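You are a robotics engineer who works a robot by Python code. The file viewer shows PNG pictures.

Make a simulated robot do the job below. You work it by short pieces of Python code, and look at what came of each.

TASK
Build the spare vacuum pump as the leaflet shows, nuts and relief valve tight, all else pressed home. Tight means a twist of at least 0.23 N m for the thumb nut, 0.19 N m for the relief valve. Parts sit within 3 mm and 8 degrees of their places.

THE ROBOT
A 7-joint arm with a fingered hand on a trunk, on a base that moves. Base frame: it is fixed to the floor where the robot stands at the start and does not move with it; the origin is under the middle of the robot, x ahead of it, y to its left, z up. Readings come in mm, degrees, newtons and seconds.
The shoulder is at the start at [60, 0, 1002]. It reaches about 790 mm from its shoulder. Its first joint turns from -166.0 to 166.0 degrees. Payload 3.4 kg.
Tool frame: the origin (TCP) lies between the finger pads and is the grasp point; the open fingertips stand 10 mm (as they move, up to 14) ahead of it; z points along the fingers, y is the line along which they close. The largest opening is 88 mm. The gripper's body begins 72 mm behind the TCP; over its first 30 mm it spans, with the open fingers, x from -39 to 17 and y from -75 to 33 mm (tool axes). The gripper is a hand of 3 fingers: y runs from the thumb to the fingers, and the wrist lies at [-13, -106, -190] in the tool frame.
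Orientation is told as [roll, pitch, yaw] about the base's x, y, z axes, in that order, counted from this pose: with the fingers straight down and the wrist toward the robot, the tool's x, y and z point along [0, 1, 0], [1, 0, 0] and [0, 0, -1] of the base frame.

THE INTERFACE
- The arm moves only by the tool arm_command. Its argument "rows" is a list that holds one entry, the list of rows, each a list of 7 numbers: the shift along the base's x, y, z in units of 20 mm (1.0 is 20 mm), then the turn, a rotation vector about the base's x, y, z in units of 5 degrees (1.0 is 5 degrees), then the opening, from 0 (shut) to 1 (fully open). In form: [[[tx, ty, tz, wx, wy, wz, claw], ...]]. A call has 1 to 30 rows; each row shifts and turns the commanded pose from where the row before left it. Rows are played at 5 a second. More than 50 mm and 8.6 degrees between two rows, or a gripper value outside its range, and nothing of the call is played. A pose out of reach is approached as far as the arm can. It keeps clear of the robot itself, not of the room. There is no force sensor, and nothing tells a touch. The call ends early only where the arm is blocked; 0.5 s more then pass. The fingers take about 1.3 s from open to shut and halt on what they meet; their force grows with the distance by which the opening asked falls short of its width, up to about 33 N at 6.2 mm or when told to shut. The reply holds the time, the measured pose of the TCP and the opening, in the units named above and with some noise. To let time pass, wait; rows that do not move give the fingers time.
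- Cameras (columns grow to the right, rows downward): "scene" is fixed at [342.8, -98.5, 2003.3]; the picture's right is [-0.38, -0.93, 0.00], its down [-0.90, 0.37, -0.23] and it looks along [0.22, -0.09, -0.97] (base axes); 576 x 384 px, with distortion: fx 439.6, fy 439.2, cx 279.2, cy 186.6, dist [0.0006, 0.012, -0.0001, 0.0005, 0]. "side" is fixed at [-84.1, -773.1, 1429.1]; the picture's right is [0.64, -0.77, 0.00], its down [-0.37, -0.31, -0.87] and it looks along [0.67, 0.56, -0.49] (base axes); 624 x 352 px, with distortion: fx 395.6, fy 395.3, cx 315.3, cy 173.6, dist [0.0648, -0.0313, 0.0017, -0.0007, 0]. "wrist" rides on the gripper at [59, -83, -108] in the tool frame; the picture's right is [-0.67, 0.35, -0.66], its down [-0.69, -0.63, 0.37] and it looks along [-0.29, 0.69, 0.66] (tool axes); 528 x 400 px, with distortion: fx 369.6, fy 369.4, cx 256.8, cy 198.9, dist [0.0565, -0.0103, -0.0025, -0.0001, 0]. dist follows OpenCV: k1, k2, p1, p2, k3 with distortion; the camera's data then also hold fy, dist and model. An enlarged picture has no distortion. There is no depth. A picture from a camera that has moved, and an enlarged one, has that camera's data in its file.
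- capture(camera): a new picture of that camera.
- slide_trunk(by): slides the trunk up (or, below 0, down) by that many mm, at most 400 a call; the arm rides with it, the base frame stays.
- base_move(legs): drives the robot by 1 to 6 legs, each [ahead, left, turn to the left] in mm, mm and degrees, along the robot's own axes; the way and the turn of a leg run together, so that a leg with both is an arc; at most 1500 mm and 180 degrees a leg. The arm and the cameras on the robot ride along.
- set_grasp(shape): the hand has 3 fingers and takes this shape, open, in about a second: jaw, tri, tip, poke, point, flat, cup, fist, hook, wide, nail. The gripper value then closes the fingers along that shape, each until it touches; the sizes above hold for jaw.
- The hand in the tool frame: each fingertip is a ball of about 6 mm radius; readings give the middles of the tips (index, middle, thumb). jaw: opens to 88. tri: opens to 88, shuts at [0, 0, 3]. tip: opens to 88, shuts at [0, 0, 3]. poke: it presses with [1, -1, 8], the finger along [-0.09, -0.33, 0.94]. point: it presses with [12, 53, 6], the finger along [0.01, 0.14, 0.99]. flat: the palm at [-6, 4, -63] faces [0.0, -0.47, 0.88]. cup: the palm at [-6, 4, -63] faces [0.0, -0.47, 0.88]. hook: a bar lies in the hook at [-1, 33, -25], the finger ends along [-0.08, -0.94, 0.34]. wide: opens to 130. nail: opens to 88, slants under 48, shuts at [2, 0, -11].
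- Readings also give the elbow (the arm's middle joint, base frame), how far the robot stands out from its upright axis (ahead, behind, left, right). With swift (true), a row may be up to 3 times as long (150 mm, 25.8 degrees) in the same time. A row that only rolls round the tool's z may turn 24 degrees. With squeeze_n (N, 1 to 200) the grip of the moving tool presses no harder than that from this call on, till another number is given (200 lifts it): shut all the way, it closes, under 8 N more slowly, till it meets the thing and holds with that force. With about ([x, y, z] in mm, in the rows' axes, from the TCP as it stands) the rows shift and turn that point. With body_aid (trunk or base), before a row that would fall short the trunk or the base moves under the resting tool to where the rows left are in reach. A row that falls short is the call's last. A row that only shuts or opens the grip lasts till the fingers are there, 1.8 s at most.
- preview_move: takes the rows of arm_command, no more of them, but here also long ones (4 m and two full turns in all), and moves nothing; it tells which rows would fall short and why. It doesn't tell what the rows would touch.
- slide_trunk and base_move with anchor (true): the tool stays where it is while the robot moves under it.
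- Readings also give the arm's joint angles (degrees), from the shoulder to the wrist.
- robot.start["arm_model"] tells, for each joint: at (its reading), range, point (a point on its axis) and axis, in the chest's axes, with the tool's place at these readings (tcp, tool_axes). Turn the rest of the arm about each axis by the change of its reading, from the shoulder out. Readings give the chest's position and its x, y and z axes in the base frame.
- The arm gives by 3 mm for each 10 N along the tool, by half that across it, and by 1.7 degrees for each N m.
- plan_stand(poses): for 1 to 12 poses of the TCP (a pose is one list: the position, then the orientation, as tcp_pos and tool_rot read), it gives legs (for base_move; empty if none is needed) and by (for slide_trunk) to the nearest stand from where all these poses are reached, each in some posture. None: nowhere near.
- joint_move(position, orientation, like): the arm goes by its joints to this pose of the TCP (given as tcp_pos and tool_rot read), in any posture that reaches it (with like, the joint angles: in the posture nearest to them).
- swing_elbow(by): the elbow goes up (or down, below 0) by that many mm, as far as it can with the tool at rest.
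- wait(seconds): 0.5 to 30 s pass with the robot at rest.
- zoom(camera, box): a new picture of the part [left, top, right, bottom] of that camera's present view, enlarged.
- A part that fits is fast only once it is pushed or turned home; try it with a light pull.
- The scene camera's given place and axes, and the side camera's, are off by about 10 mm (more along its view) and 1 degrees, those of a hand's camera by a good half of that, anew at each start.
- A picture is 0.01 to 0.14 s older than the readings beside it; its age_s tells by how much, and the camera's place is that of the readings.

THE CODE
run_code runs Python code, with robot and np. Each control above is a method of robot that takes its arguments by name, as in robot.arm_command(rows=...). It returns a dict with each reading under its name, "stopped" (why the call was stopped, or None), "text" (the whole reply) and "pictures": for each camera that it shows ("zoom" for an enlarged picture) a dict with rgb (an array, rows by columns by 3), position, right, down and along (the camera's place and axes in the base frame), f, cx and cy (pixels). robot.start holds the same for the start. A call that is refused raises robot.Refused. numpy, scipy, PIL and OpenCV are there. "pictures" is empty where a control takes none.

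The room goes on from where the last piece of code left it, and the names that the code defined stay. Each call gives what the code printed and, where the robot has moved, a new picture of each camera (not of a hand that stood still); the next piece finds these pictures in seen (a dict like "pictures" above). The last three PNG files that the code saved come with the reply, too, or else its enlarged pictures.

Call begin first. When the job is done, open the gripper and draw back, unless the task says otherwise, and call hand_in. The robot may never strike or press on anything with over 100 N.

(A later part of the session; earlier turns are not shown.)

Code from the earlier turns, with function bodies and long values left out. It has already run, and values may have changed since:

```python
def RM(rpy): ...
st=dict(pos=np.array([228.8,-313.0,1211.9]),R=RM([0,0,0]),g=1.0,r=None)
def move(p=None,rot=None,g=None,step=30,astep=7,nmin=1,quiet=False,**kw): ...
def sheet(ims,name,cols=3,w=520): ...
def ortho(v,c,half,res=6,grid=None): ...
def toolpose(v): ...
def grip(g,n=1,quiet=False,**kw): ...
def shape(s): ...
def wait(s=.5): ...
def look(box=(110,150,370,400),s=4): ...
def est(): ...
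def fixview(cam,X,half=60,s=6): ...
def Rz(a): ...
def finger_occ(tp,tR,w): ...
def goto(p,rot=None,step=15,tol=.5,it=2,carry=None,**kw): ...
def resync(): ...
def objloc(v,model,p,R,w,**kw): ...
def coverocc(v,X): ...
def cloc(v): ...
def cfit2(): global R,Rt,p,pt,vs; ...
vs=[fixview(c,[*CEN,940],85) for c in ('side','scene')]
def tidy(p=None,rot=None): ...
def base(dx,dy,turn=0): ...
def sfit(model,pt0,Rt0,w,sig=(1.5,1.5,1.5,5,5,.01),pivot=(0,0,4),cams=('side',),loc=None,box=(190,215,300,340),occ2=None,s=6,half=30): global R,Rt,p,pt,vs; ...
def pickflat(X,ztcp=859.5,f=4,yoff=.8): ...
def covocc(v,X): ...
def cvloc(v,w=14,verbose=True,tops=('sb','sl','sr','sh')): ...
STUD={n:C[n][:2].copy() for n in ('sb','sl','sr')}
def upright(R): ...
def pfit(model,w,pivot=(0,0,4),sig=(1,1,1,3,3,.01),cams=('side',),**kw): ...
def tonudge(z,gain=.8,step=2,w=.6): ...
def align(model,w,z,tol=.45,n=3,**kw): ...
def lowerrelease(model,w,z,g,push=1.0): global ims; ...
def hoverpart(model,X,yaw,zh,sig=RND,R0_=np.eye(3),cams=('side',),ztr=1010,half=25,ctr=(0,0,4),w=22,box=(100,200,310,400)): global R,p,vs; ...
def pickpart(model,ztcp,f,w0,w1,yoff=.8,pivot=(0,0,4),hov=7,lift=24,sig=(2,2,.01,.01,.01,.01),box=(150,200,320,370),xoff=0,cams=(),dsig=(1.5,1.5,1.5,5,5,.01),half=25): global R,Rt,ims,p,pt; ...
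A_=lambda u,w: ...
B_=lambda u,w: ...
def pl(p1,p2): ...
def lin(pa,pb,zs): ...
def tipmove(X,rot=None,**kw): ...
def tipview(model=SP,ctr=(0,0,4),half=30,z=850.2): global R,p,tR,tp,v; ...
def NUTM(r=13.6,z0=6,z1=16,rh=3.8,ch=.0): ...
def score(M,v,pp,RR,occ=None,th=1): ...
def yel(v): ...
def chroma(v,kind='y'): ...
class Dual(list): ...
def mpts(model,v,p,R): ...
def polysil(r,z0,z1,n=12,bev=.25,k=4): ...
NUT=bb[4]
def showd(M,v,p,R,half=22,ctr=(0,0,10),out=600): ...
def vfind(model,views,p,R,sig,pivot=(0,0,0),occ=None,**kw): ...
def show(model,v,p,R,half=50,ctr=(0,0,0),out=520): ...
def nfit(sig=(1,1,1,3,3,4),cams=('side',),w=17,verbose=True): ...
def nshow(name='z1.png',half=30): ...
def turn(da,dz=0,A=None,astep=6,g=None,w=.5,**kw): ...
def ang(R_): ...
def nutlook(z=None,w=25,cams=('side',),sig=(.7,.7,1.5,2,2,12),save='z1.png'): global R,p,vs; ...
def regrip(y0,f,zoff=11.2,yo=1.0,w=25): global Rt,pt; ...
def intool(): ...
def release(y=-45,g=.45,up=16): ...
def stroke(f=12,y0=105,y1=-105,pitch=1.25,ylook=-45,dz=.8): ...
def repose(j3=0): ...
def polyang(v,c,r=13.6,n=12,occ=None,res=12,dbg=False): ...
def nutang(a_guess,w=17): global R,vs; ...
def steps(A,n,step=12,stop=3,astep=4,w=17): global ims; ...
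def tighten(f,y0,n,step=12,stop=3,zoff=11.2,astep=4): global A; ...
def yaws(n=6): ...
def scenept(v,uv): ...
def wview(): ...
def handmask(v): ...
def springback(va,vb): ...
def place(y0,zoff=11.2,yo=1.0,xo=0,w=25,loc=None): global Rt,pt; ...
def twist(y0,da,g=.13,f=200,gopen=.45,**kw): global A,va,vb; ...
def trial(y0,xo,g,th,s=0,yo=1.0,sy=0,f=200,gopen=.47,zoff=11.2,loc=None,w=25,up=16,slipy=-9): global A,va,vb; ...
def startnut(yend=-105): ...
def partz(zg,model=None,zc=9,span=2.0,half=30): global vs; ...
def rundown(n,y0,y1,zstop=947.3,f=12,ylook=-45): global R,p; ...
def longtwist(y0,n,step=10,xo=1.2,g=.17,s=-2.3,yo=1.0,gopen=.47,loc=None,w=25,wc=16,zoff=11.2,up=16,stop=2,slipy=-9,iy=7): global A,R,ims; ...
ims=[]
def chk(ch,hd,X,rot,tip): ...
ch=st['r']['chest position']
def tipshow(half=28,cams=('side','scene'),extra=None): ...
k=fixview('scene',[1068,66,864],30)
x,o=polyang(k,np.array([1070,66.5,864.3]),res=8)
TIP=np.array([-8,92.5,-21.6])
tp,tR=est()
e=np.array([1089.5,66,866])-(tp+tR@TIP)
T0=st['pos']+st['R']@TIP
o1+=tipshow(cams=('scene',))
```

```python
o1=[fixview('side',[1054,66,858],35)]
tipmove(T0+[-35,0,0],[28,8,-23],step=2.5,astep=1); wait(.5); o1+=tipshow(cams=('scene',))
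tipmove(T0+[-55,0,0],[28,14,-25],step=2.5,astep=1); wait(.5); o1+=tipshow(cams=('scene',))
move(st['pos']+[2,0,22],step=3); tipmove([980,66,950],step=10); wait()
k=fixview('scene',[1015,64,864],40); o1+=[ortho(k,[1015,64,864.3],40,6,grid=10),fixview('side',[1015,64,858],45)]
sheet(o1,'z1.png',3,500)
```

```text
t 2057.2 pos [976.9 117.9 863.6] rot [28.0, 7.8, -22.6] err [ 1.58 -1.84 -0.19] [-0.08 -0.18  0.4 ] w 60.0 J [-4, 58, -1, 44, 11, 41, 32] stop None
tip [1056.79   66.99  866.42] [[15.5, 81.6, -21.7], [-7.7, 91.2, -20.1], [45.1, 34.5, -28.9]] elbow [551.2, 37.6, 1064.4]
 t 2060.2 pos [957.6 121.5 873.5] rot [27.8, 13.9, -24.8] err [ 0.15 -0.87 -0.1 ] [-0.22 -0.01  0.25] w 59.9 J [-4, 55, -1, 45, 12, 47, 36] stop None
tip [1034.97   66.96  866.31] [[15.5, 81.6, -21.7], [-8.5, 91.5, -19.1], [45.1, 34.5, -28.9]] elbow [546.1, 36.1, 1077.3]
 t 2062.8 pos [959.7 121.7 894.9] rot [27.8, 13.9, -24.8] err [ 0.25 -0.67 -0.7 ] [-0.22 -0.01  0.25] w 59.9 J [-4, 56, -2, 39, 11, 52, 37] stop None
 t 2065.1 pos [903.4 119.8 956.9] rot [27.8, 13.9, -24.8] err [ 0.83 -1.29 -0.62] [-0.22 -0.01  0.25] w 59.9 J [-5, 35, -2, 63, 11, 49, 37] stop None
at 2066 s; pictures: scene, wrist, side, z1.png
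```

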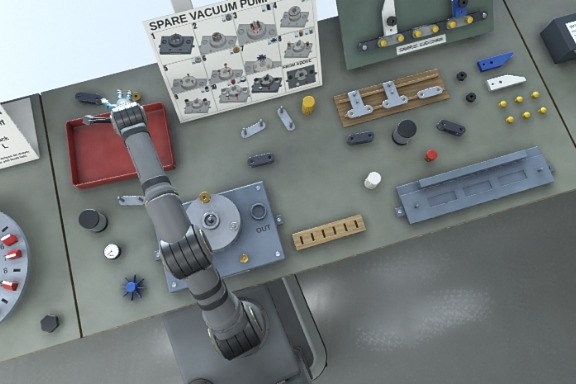

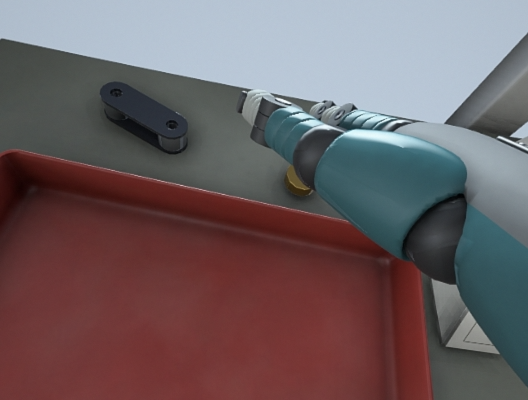

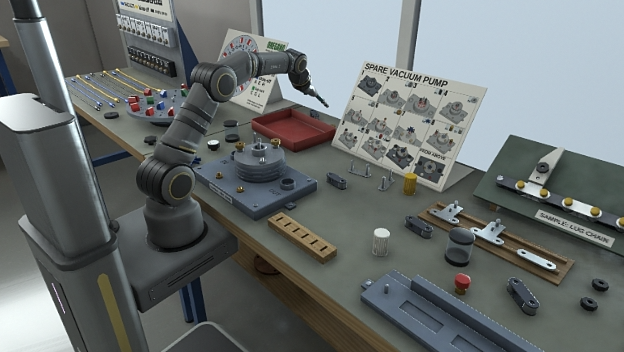

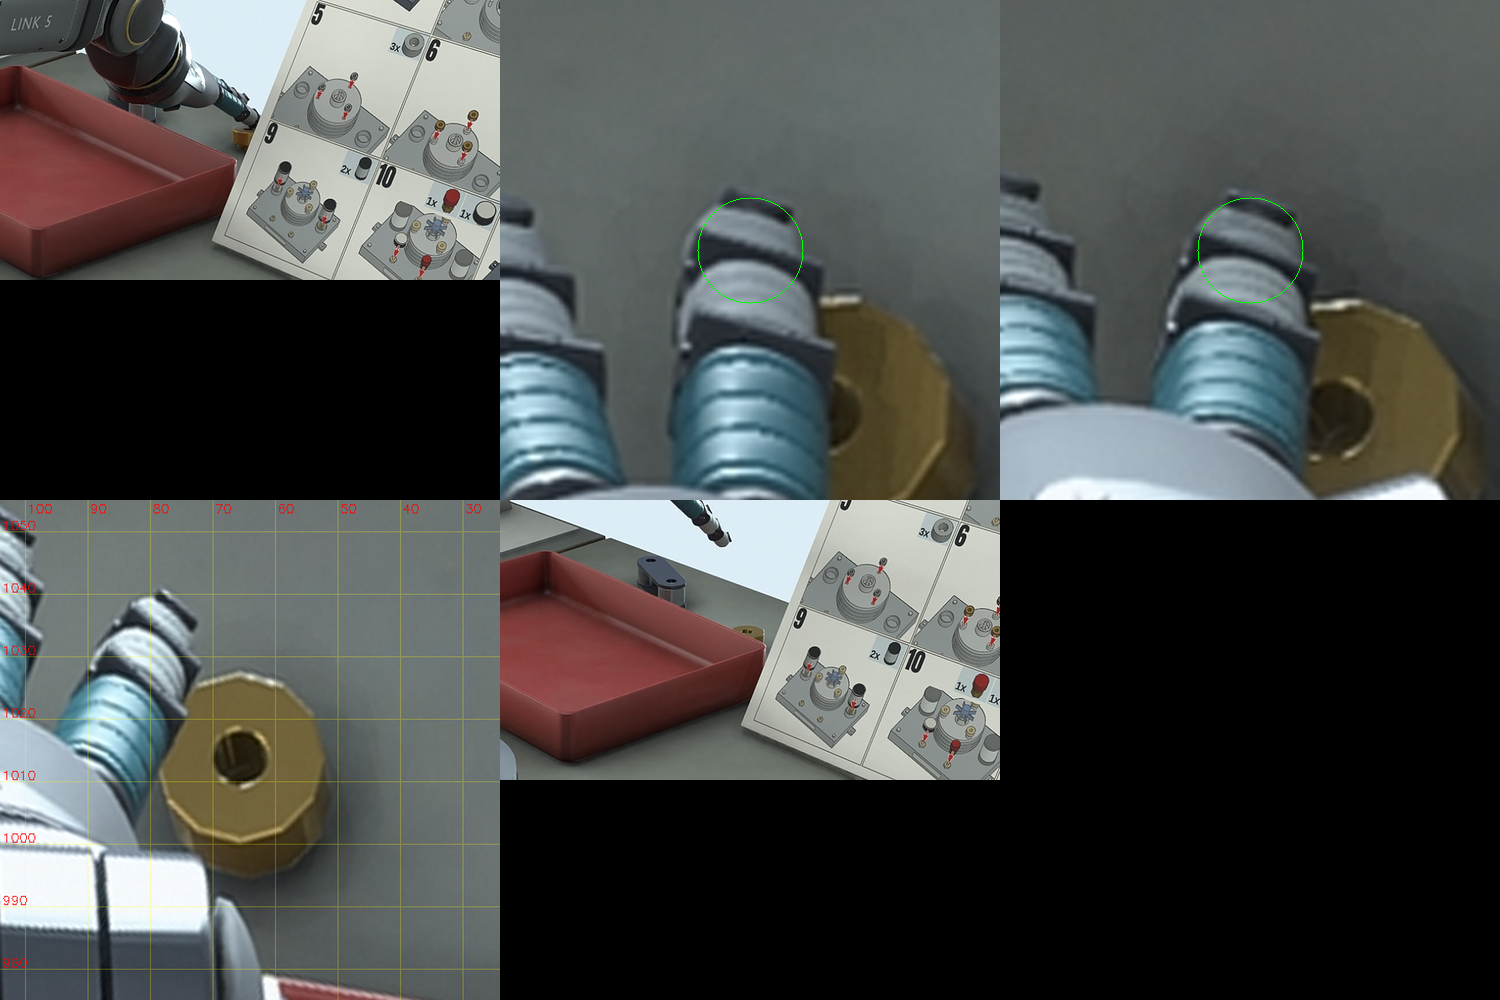

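```python
tipmove([900,60,1020],[20,0,-25],step=20)
shape('tri'); grip(.41); wait(.5)
Rf=Rz(-30)@RM([19,-4.5,0]); Rh=Rz(-30)@RM([22,-8,0]); Z=np.zeros(3)
print(chk(ch,0,[1014.5,65,863],Rf,Z),chk(ch,0,[1014,65,905],Rh,Z),chk(ch,0,[1014,65,884],Rz(-30)@RM([20.5,-6,0]),Z))
print((np.array([[7.3,14.5,3],[-7.3,14.5,3],[0,-17.5,3]])@Rf.T)[:,2])
move([930,65,970],Rh,step=20); move([990,65,935],step=12); move([1012,65,905],step=8); wait()
v=look((110,180,320,390),4); tp,tR=toolpose(v)
p,R=vfind(NUT,[v],[1013.5,64.7,850.2],np.eye(3),(2,2,.01,.01,.01,12),(0,0,9),finger_occ(tp,tR,24))
sheet([show(NUT,v,p,R,45,(0,0,9),600),fixview('side',[990,65,890],60)],'z1.png',2,700); print(st['r']['elbow'])
```

```text
t 2067.0 pos [ 822.7  111.3 1001.9] rot [19.9, 0.2, -24.6] err [ 0.23 -1.3  -0.54] [-0.01  0.22  0.4 ] w 59.9 J [-16, 10, -8, 92, -8, 38, 45] stop None
tri 84.0 [[7.9, 49.9, 1.4], [-8.3, 52.3, 2.9], [3.7, -46.6, 2.7]]
grip 0.41 w 35.0 [[6.5, 23.9, 4.0], [-7.3, 24.5, 2.3], [0.0, -23.8, 3.2]]
([-4, 64, 0, 33, -14, 39, 48], np.float64(0.0), 'elbow', array([ 563.,   38., 1037.])) ([-4, 57, 0, 42, -15, 34, 49], np.float64(0.0), 'elbow', array([ 549.,   36., 1070.])) ([-4, 60, 0, 38, -14, 36, 48], np.float64(0.0), 'elbow', array([ 556.,   37., 1055.]))
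[ 0.68 -4.06 -4.2 ]
 t 2071.8 pos [929.7  64.8 969.5] rot [22.0, -7.9, -29.6] err [-0.3 -0.2 -0.5] [0.05 0.09 0.4 ] w 35.0 J [-12, 29, -10, 75, -8, 28, 46] stop None
 t 2073.5 pos [990.8  64.3 936.4] rot [22.0, -8.0, -29.6] err [ 0.8 -0.7  1.4] [-0.   0.   0.4] w 35.0 J [-8, 47, -8, 52, -5, 32, 44] stop None
 t 2075.1 pos [1012.4   64.5  905.7] rot [22.0, -8.0, -29.6] err [ 0.4 -0.5  0.7] [-0.   0.   0.4] w 35.0 J [-7, 56, -8, 43, -5, 33, 44] stop None
fit [1012.82   64.31  850.2 ] rpy [-0.   -0.   29.41] inl [(25, 30), (0, 0)]
[546.1, 41.6, 1072.6]
at 2076 s; pictures: scene, wrist, side, z1.png
```

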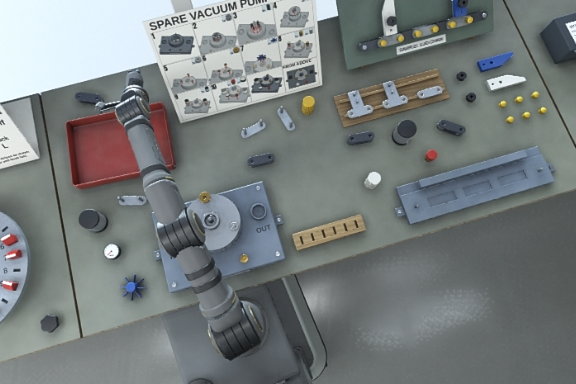

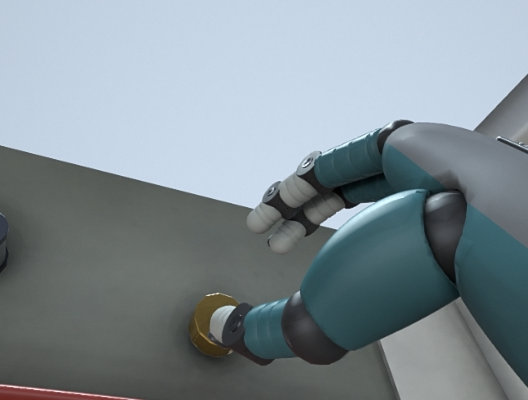

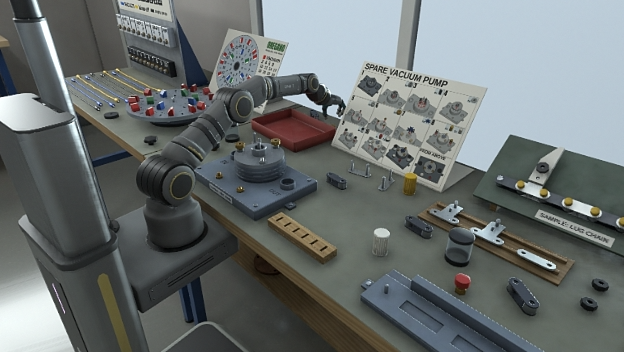

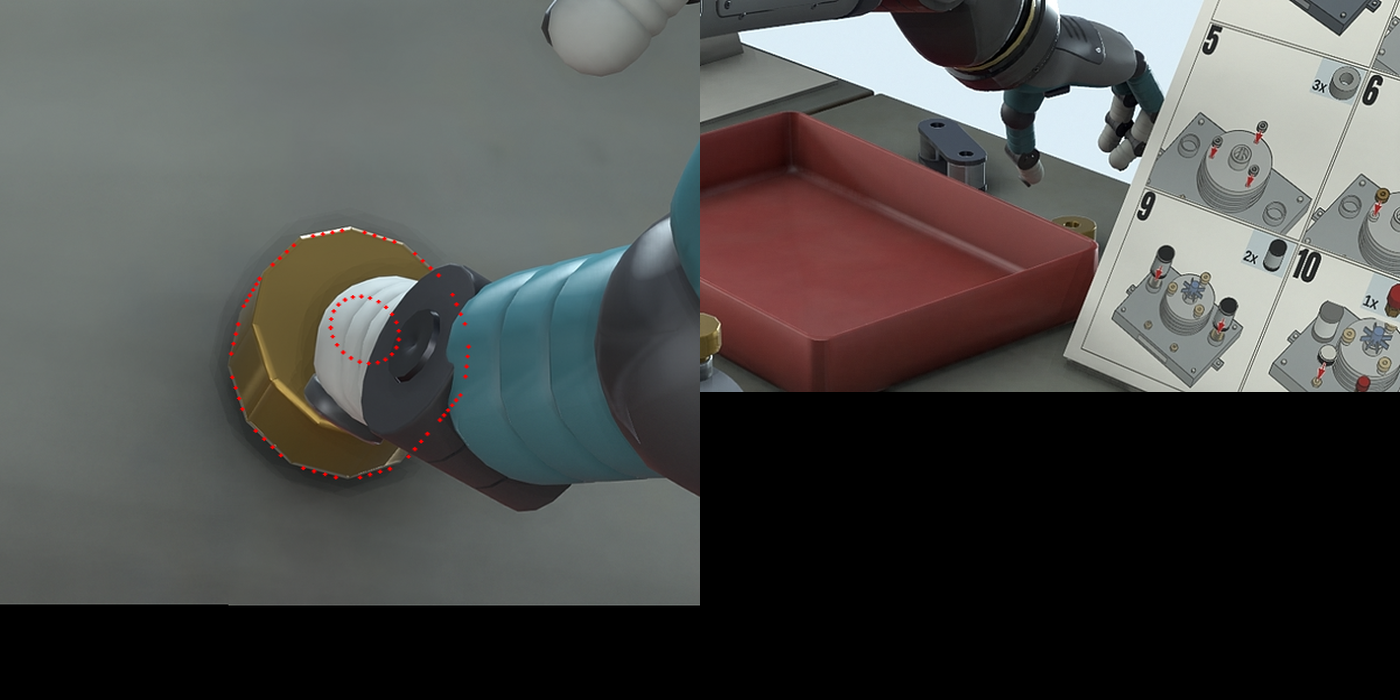

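```python
N0=p.copy(); off=(Rf@[0,-.8,3])[:2]
move([*(N0[:2]-off),884],Rz(-30)@RM([20.5,-6,0]),step=5,astep=1); goto([*(N0[:2]-off),874],Rf,step=4,it=1,tol=.8)
v=look((150,200,320,370),4); tp,tR=toolpose(v); p,R=vfind(NUT,[v],N0,R,(1.5,1.5,.01,.01,.01,5),(0,0,9),finger_occ(tp,tR,24)); i0=show(NUT,v,p,R,35,(0,0,9),500)
e=np.r_[p[:2]-off,862.6]-tp; print(e,st['r']['elbow'])
if np.linalg.norm(e[:2])<2.5:
    move(st['pos']+e*[.7,.7,1],step=2); wait(.6); v=look((150,200,320,370),4); i1=show(NUT,v,p,R,35,(0,0,9),500); tp,tR=toolpose(v); print(tp-np.r_[p[:2]-off,862.6]); pt,Rt=tR.T@(p-tp),tR.T@R
    grip(0,squeeze_n=8); wait(.7); move(st['pos']+[0,0,8],step=3); wait()
    sfit(NUT,pt,Rt,17,sig=(1,1,1,6,6,6),pivot=(0,0,9),cams=(),box=(150,200,320,370),s=4)
    sheet([i0,i1,show(NUT,vs[0],p,R,35,(0,0,9),500)],'z1.png',3,500)
```

```text
t 2077.2 pos [1013.2   62.4  884.7] rot [20.6, -6.0, -29.6] err [ 0.37 -0.78  0.7 ] [ 0.09 -0.05  0.41] w 35.0 J [-6, 60, -7, 38, -5, 36, 43] stop None
goto [1012.83   63.18  874.  ] at [1011.99   62.11  874.2 ] [ 18.96  -4.38 -29.76] cmd [1011.94   63.15  873.43] w 35.0 J [-6, 63, -7, 34, -5, 39, 43]
fit [1012.5    63.61  850.2 ] rpy [-0.   -0.   32.47] inl [(30, 38), (8, 14)]
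[  0.52   0.36 -11.6 ] [558.6, 44.1, 1044.6]
 t 2081.5 pos [1013.5   62.1  861.4] rot [19.0, -4.5, -29.7] err [ 1.19 -1.3  -0.43] [ 0.  -0.   0.3] w 35.1 J [-6, 64, -8, 34, -5, 38, 44] stop None
[-0.2   0.09 -0.68]
grip 0 w 20.2 [[7.8, 15.1, 2.7], [-7.0, 14.7, 2.4], [-0.8, -18.0, 2.6]]
 t 2085.4 pos [1014.4   63.2  870.2] rot [18.9, -4.5, -29.8] err [ 2.09 -0.2   0.37] [-0.09  0.05  0.19] w 20.1 J [-6, 64, -7, 32, -5, 39, 43] stop None
fit [1014.89   64.1   858.21] rpy [-1.13  1.24 32.73] inl [(29, 38), (13, 19)]
   in tool [-2.8  -0.86 12.54] axis [ 0.35  0.07 -0.93] tool [1014.07   62.94  871.  ] w 20.1 [[7.8, 15.1, 2.7], [-7.0, 14.7, 2.4], [0.3, -17.8, 1.5]] dz 1.2
at 2086 s; pictures: scene, wrist, side, z1.png
```

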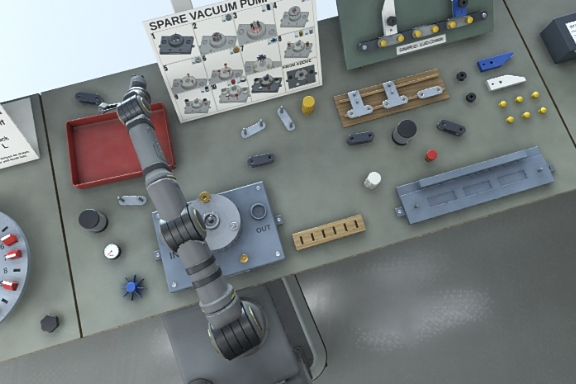

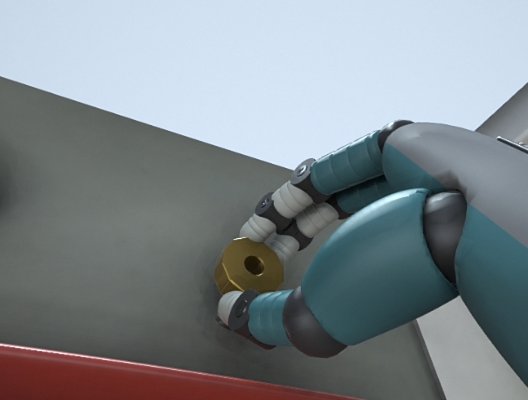

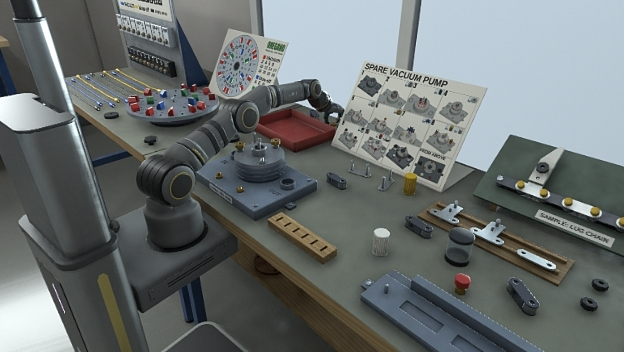

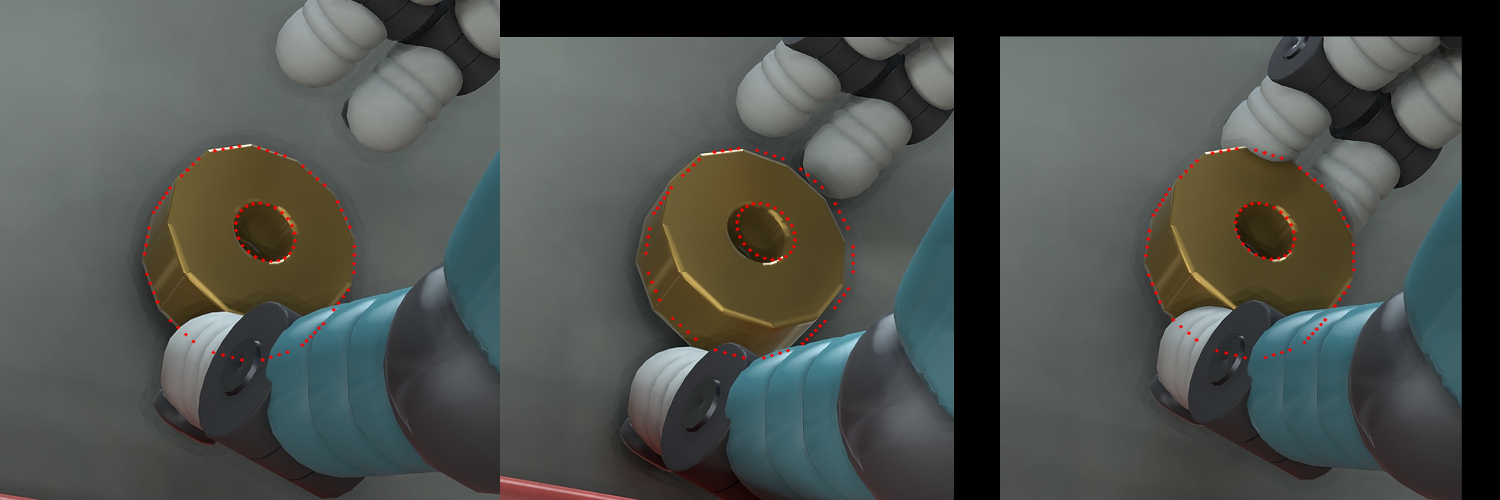

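```python
Rg=st['R'].copy()
move([1012,63,912],Rh,step=6,astep=1); move([960,62,950],step=10); move([830,40,1000],Rg,step=15); move([795,-70,960],step=15); move([795,-70,885],step=12); wait()
sfit(NUT,pt,Rt,17,sig=(1,1,1,6,6,6),pivot=(0,0,9),cams=('side',),box=(150,200,320,370),s=4); nshow()
```

```text
t 2088.1 pos [1014.2   61.5  913.9] rot [21.8, -8.2, -29.4] err [ 2.2 -1.5  1.9] [-0.27 -0.08  0.57] w 20.1 J [-6, 57, -7, 40, -4, 35, 43] stop None
 t 2090.0 pos [961.9  61.5 951.1] rot [21.9, -8.2, -29.4] err [ 1.9 -0.5  1.1] [-0.19 -0.12  0.59] w 20.1 J [-9, 38, -9, 65, -6, 28, 44] stop None
 t 2092.6 pos [ 831.9   37.7 1001. ] rot [18.9, -4.6, -29.8] err [ 1.9 -2.3  1. ] [-0.14 -0.04  0.19] w 17.5 J [-12, 8, -12, 97, -11, 32, 44] stop None
 t 2094.9 pos [796.  -72.  960.1] rot [19.0, -4.6, -29.9] err [ 1.  -2.   0.1] [-0.05 -0.09  0.1 ] w 18.6 J [3, 5, -14, 108, 16, 24, 7] stop None
 t 2097.6 pos [797.6 -70.2 887.3] rot [19.0, -4.6, -29.9] err [ 2.6 -0.2  2.3] [-0.05 -0.09  0.1 ] w 18.6 J [10, 11, -6, 114, 33, 12, -10] stop None
fit [797.77 -68.35 874.79] rpy [-1.16 -1.3  33.5 ] inl [(30, 31), (28, 33), (15, 20), (19, 24)]
   in tool [-2.22 -1.61 12.14] axis [ 0.31  0.05 -0.95] tool [797.41 -70.28 887.07] w 18.6 [[7.3, 15.2, 2.4], [-8.0, 14.5, 2.8], [-0.2, -19.0, 3.1]] dz 2.1
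at 2098 s; pictures: scene, wrist, side, z1.png
```

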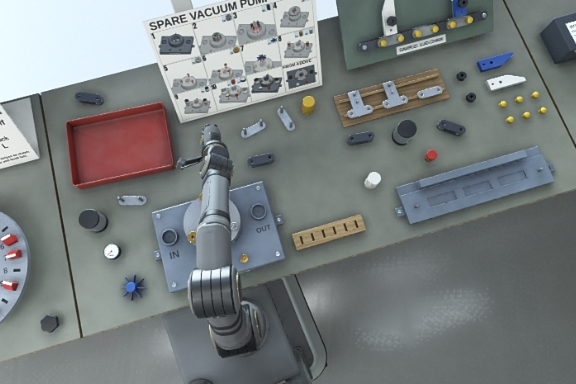

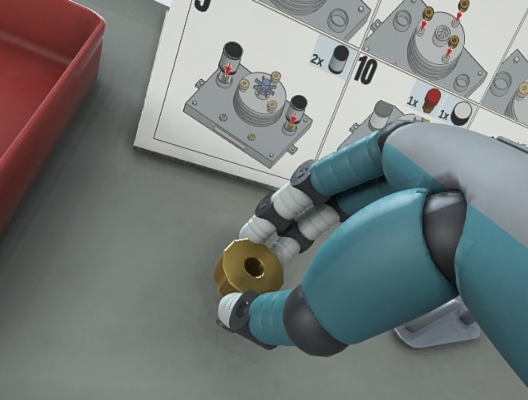

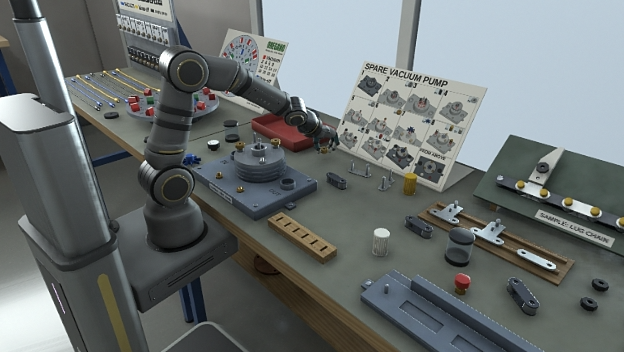

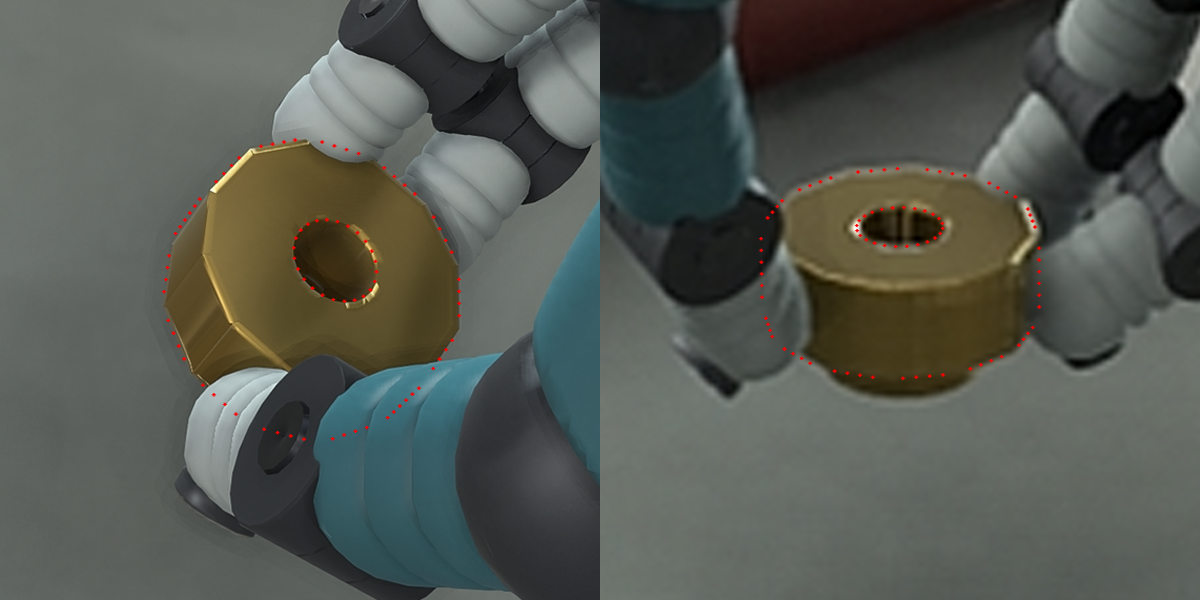

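```python
N0=p.copy(); move(st['pos']+[0,0,-(p[2]-850.2)+4],step=5,quiet=True); wait(.5); tp,tR=est(); move(st['pos']+[0,0,850.0-(tp+tR@pt)[2]],step=2); wait(.6)
grip(.45); wait(.5); move(st['pos']+[0,0,35],step=6,quiet=True)
hoverpart(NUT,[*N0[:2],850.2],-15,900,sig=(3,3,.01,.01,.01,12),cams=('side',),ctr=(0,0,9),w=25,ztr=905)
x,o=polyang(vs[0],p+[0,0,14.1],occ=finger_occ(*toolpose(vs[0]),25)); print(x); R=Rz(x[0])
```

```text
t 2100.9 pos [796.9 -73.1 862.1] rot [19.0, -4.6, -29.9] err [ 1.9  -3.1   1.48] [-0.05 -0.09  0.1 ] w 19.0 J [18, 14, 2, 116, 41, 7, -19] stop None
grip 0.45 w 41.7 [[7.3, 26.0, 4.0], [-7.5, 26.2, 3.7], [1.0, -30.3, 3.4]]
 t 2108.2 pos [798.9 -69.1 901.2] rot [0.0, 0.1, -14.9] err [ 1.13 -0.75  1.2 ] [0.03 0.1  0.1 ] w 38.8 J [-3, 14, -16, 103, 4, 26, 1] stop None
fit [796.81 -69.85 850.2 ] rpy [-0.   -0.    1.65] inl [(38, 46), (11, 21)]
[ 2.75 -0.02  0.07 13.64]
at 2109 s; pictures: scene, wrist, side, z1.png
```

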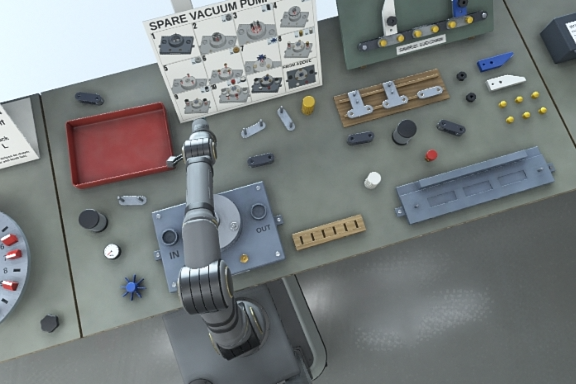

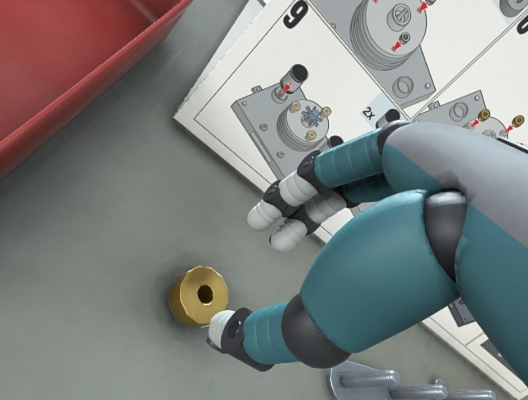

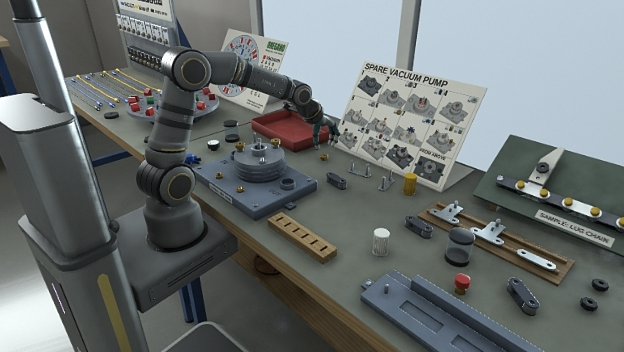

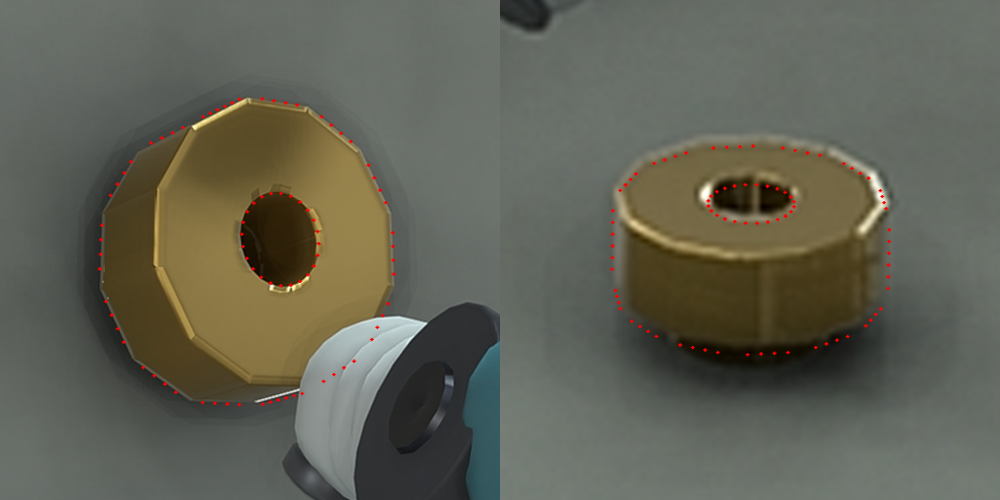

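```python
pickpart(NUT,861.5,8,25,18,yoff=.5,pivot=(0,0,9),hov=14,lift=20,sig=(2,2,.01,.01,.01,3),dsig=(1,1,1,3,3,4),cams=('side',))
sheet(ims,'z2.png',3,400)
move([795,-65,960],step=15); move([780,-20,1100],[0,0,0],step=20)
base(-220,0); base(0,-70)
r=robot.slide_trunk(by=46); st['r']=r; wait(); resync(); print(st['r']['chest position'],r['stopped'])
TGT=STUD['sr']
move([*TGT,1030],[0,0,-40],step=20); move([*TGT,978],step=8); wait()
nfit(sig=(1.5,1.5,1.5,4,4,6)); nshow()
```

```text
goto [796.33 -69.72 875.5 ] at [796.52 -69.87 875.14] [  0.05   0.12 -14.97] cmd [795.18 -69.01 874.53] w 38.8 J [-2, 16, -15, 106, 5, 22, -1]
  centre [0.25 0.29] z 850.2
 t 2112.8 pos [796.5 -70.4 863. ] rot [0.0, 0.1, -14.8] err [ 1.32 -1.39  2.1 ] [0.03 0.1  0.2 ] w 38.8 J [-1, 17, -14, 107, 6, 20, -1] stop None
grip 0 w 17.8 [[7.4, 11.4, 4.3], [-8.2, 13.8, 2.8], [-1.7, -18.8, 3.3]]
fit [794.74 -70.57 870.59] rpy [-0.81  1.13  8.1 ] inl [(24, 29), (15, 29), (10, 17), (11, 17)]
   in tool [ 0.16 -2.31 11.08] axis [ 0.02  0.01 -1.  ] tool [796.94 -71.34 881.66] w 16.0 [[9.4, 11.9, 3.7], [-8.2, 13.8, 2.8], [0.2, -19.2, 3.1]] dz 0.8
 t 2118.6 pos [796.5 -66.7 960.6] rot [0.0, 0.1, -14.8] err [ 1.5 -1.7  0.6] [0.03 0.1  0.2 ] w 16.0 J [-4, 10, -16, 97, 1, 36, 3] stop None
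 t 2120.7 pos [ 781.9  -19.9 1103.1] rot [-0.2, 0.1, 0.2] err [1.9 0.1 3.1] [-0.2  0.1  0.2] w 16.0 J [-3, 7, -13, 74, 8, 63, -11] stop None
chest [36.1, 21.4, 955.9] [38.0, 23.2, 0.1] tcp [ 564.37  -20.2  1102.07]
chest [35.4, -49.3, 955.3] [37.4, -51.2, -0.1] tcp [ 563.95  -91.93 1102.31]
[35.2, -49.4, 1000.5] None
 t 2128.2 pos [ 540.1  -61.4 1030. ] rot [0.0, 0.2, -39.9] err [-0.54  0.33  0.  ] [0.13 0.15 0.1 ] w 15.3 J [-16, 3, -8, 100, -32, 54, 61] stop None
 t 2130.2 pos [541.4 -62.2 977.8] rot [-0.1, 0.1, -39.7] err [ 0.76 -0.47 -0.2 ] [-0.01  0.14  0.3 ] w 15.4 J [-16, 6, -9, 107, -36, 46, 68] stop None
locate [ 0.26 -0.21 -0.08  0.06 -0.04  0.  ] inl 63 / 79
fit [539.06 -60.25 966.16] rpy [ -0.75   2.91 -17.7 ] inl [(24, 31), (29, 31), (7, 15), (14, 21)]
   in tool [-0.31 -2.47 11.23] axis [ 0.03  0.04 -1.  ] tool [541.17 -61.61 977.38] w 15.4 [[8.7, 11.7, 3.3], [-7.7, 13.8, 2.7], [0.2, -18.9, 3.3]] dz -0.6
   off target [-1.58  1.48] z 966.2 axis [ 0.05 -0.    1.  ]
at 2131 s; pictures: scene, wrist, side, z2.png, z1.png
```

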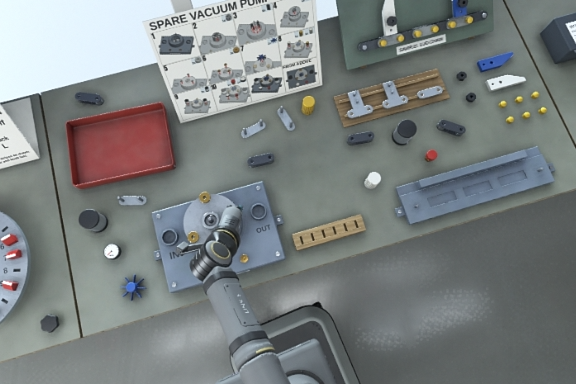

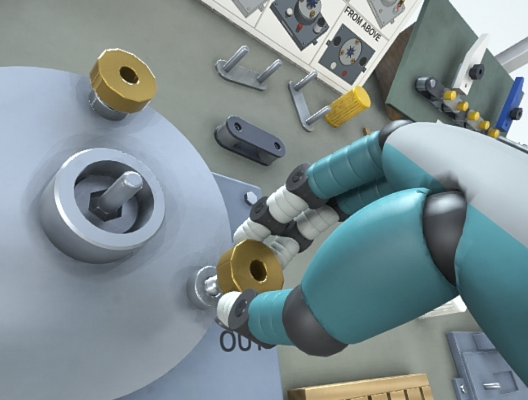

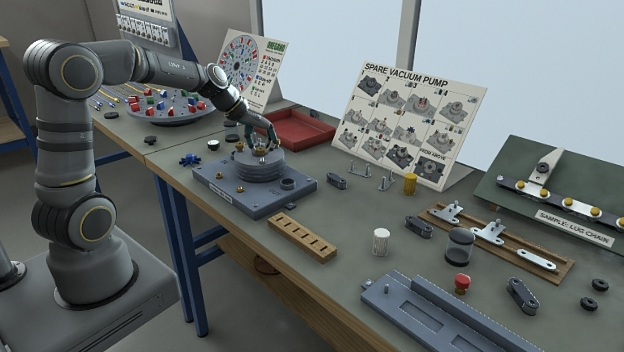

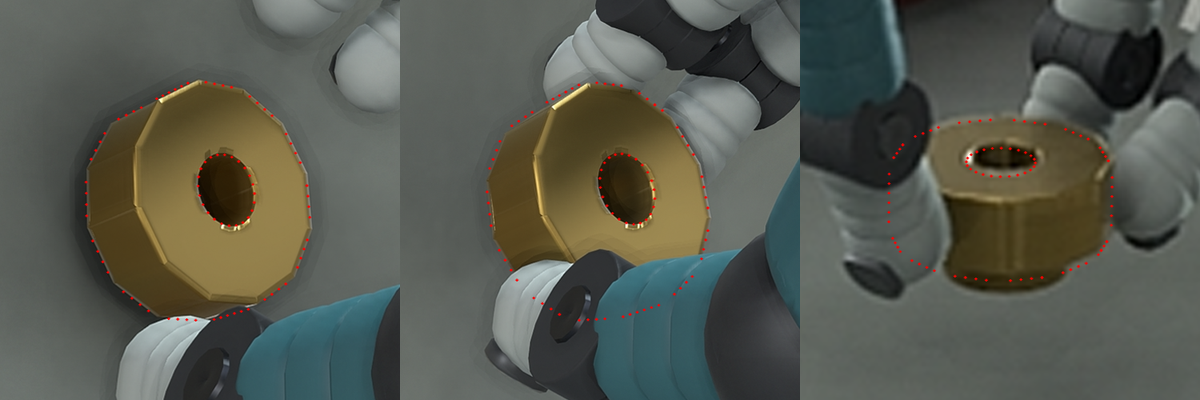

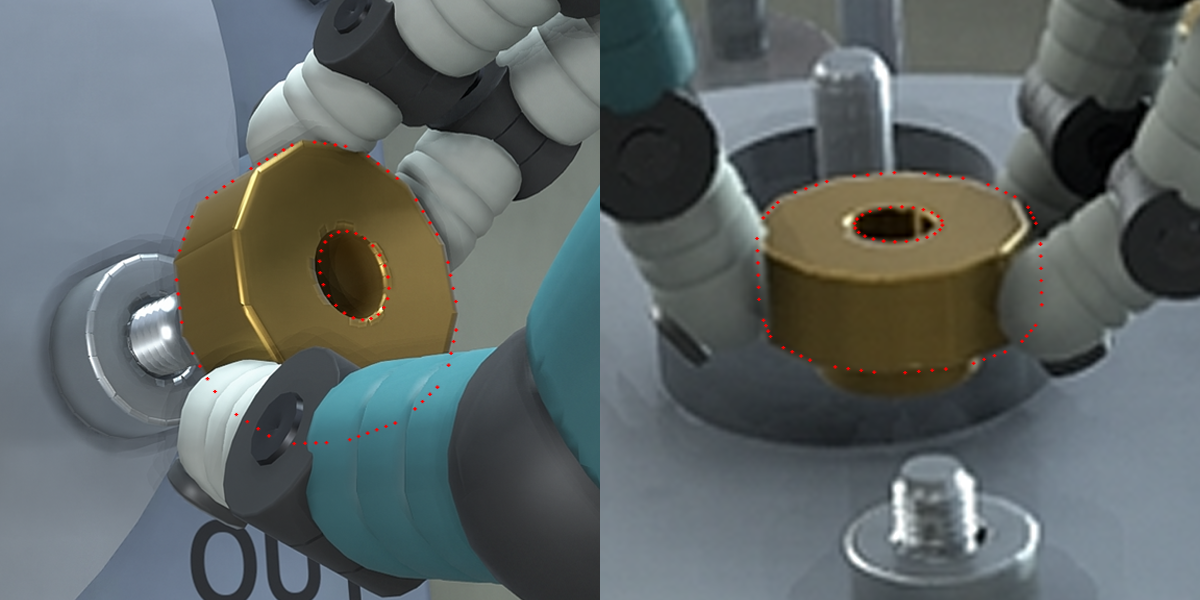

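```python
startnut(-95)
```

```text
locate [ 0.71 -1.05 -0.03  0.04 -0.01 -0.01] inl 51 / 62
fit [540.64 -61.69 958.15] rpy [ -0.45   1.2  -16.82] inl [(25, 33), (28, 30), (6, 14), (15, 21)]
   in tool [-0.78 -2.27 11.35] axis [ 0.04  0.04 -1.  ] tool [542.53 -62.56 969.55] w 15.4 [[8.7, 11.7, 3.3], [-7.7, 13.8, 2.7], [-1.3, -19.3, 3.3]] dz -0.3
   off target [-0.    0.04] z 958.1 axis [0.02 0.   1.  ]
locate [ 0.69  0.46  0.66  0.04 -0.03  0.03] inl 43 / 61
fit [539.95 -61.95 955.85] rpy [ -0.33   1.62 -17.11] inl [(27, 34), (29, 31), (6, 10), (14, 21)]
   in tool [-0.73 -2.42 11.17] axis [ 0.04  0.05 -1.  ] tool [541.94 -62.97 967.09] w 15.5 [[8.1, 12.0, 4.0], [-7.7, 13.8, 2.7], [-1.7, -18.9, 3.8]] dz -0.7
   off target [-0.69 -0.22] z 955.9 axis [ 0.03 -0.    1.  ]
locate [ 0.77 -0.07  0.21  0.06 -0.02  0.02] inl 45 / 58
fit [540.74 -61.6  955.4 ] rpy [ -1.81   0.66 -19.63] inl [(17, 21), (25, 30), (16, 20), (17, 23)]
   in tool [-0.52 -2.41 11.3 ] axis [ 0.05  0.02 -1.  ] tool [542.58 -62.77 966.76] w 15.6 [[7.3, 13.3, 3.8], [-7.7, 13.8, 2.7], [-1.7, -18.9, 3.8]] dz -1.1
   off target [0.1  0.13] z 955.4 axis [0.02 0.03 1.  ]
locate [ 0.98 -0.6   0.07  0.05 -0.05  0.01] inl 48 / 58
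fit [540.37 -62.23 953.94] rpy [ -0.45   1.58 -18.29] inl [(24, 33), (29, 31), (6, 10), (13, 22)]
   in tool [-1.01 -2.49 11.23] axis [ 0.04  0.04 -1.  ] tool [542.59 -63.07 965.24] w 15.5 [[7.3, 13.3, 3.8], [-7.7, 13.8, 2.7], [-1.7, -18.9, 3.8]] dz -0.3
   off target [-0.27 -0.5 ] z 953.9 axis [ 0.03 -0.    1.  ]
locate [ 0.95 -0.13 -0.91  0.1  -0.01  0.02] inl 40 / 57
fit [540.95 -61.71 951.59] rpy [  1.33   1.23 -18.83] inl [(26, 31), (29, 31), (6, 10), (15, 21)]
   in tool [-0.57 -2.59 10.75] axis [ 0.01  0.05 -1.  ] tool [542.97 -62.95 962.41] w 15.5 [[7.3, 13.3, 3.8], [-7.7, 13.8, 2.7], [-1.7, -18.9, 3.8]] dz 0.4
   off target [0.31 0.02] z 951.6 axis [ 0.01 -0.03  1.  ]
 t 2140.6 pos [540.4 -64.8 962.3] rot [1.1, -1.6, -94.7] err [-0.06 -0.69  0.55] [-0.15 -0.01  0.3 ] w 15.6 J [-21, 26, -12, 84, -32, 82, 113] stop None
locate [ 0.72  0.39 -0.26  0.14 -0.04  0.01] inl 51 / 55
fit [540.26 -62.71 950.15] rpy [ -0.04  -0.49 -71.11] inl [(26, 31), (12, 18)]
   in tool [-1.31 -1.26 12.33] axis [ 0.02  0.02 -1.  ] tool [541.22 -63.75 962.53] w 15.6 [[7.3, 13.3, 3.8], [-7.7, 13.8, 2.7], [-1.1, -19.0, 3.0]] dz 0.8
   off target [-0.38 -0.98] z 950.1 axis [-0.    0.01  1.  ]
locate [ 0.25 -0.5  -0.78  0.   -0.02 -0.01] inl 11 / 23
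fit [540.72 -60.72 950.94] rpy [  0.94  -0.18 -70.7 ] inl [(20, 22), (34, 39), (17, 21), (15, 21)]
   nut [0.08 1.01] z 950.94 ang -70.7 tool [539.73 -60.85 977.36]
at 2146 s; pictures: scene, wrist, side, z2.png, z1.png
```

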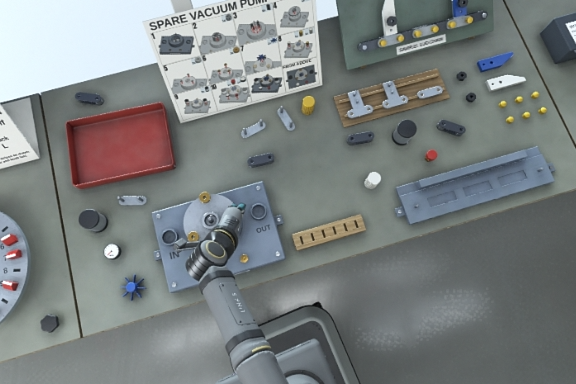

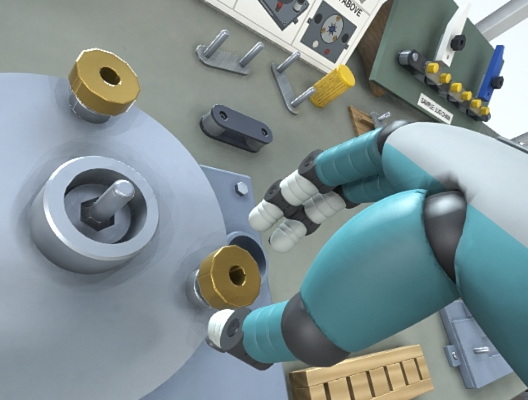

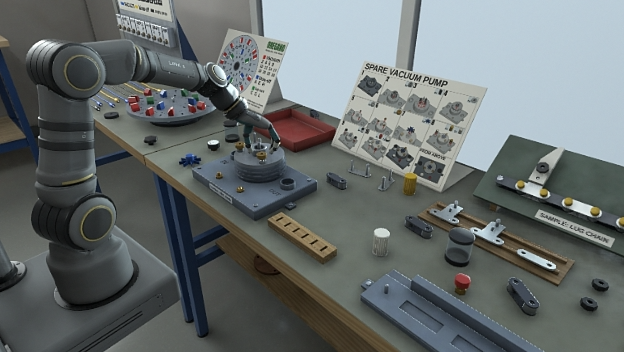

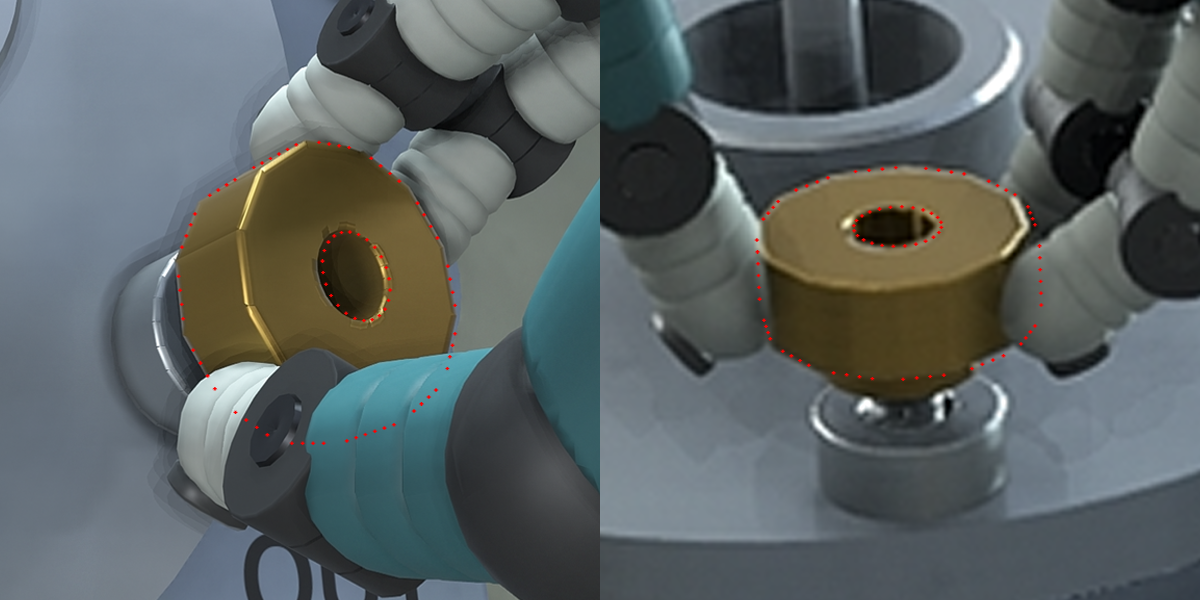

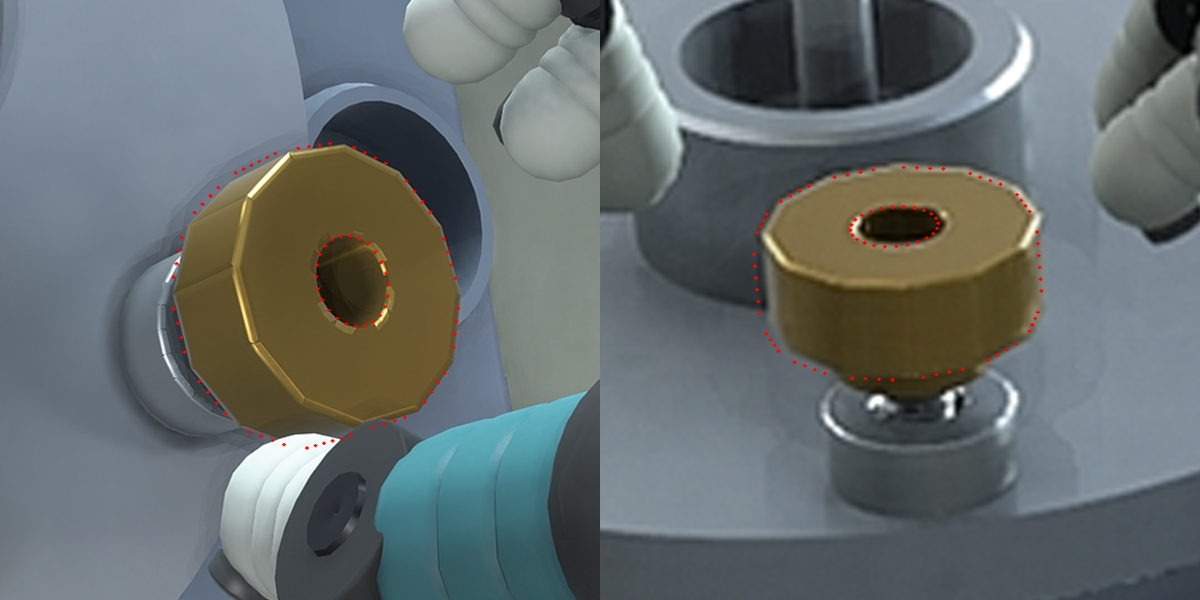

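```python
cvloc.__defaults__=(14,True,('sh',))
p=np.r_[TGT,951.3]; R=Rz(nutang(ang(R),25)[0]); p[2]=partz(951.2); print(p)
rundown(7,105,-95,zstop=947.45)
```

```text
[540.64 -61.73 951.5 ]
z 950.90 dz -0.60 lag 7.2 err [ 1.  -0.2  0.1] [[8.1, 14.4, 2.5], [-6.8, 15.3, 2.7], [-0.2, -17.3, 2.0]] J3 -13.6
z 950.20 dz -0.70 lag 0.6 err [-0.2  0.3 -1.4] [[6.5, 14.2, 3.1], [-7.8, 14.2, 2.3], [0.3, -18.0, 2.8]] J3 -21.7
z 949.50 dz -0.70 lag 5.1 err [ 0.9  0.3 -1.6] [[8.5, 14.0, 3.2], [-6.7, 14.4, 3.5], [1.2, -17.9, 3.1]] J3 -28.9
 t 2221.1 pos [538.  -60.6 986.2] rot [-0.1, -0.1, -44.9] err [-2.64  1.13 -0.56] [-0.14 -0.    0.1 ] w 39.3 J [-6, 6, 3, 105, -39, 52, 74] stop None
z 948.75 dz -0.75 lag -2.7 err [ 1.1 -0.8 -1.6] [[8.4, 14.3, 3.4], [-8.3, 14.4, 2.9], [2.0, -17.1, 2.8]] J3 -3.8
z 948.15 dz -0.60 lag 4.3 err [ 1.1  0.2 -3.1] [[6.9, 15.0, 3.2], [-9.1, 16.3, 3.2], [0.3, -16.3, 2.8]] J3 -7.2
z 947.45 dz -0.70 lag -0.5 err [ 0.1  0.4 -3.4] [[6.2, 15.1, 4.3], [-7.4, 14.0, 3.8], [1.2, -17.9, 2.7]] J3 -13.9
at 2291 s; pictures: scene, wrist, side, z1.png
```

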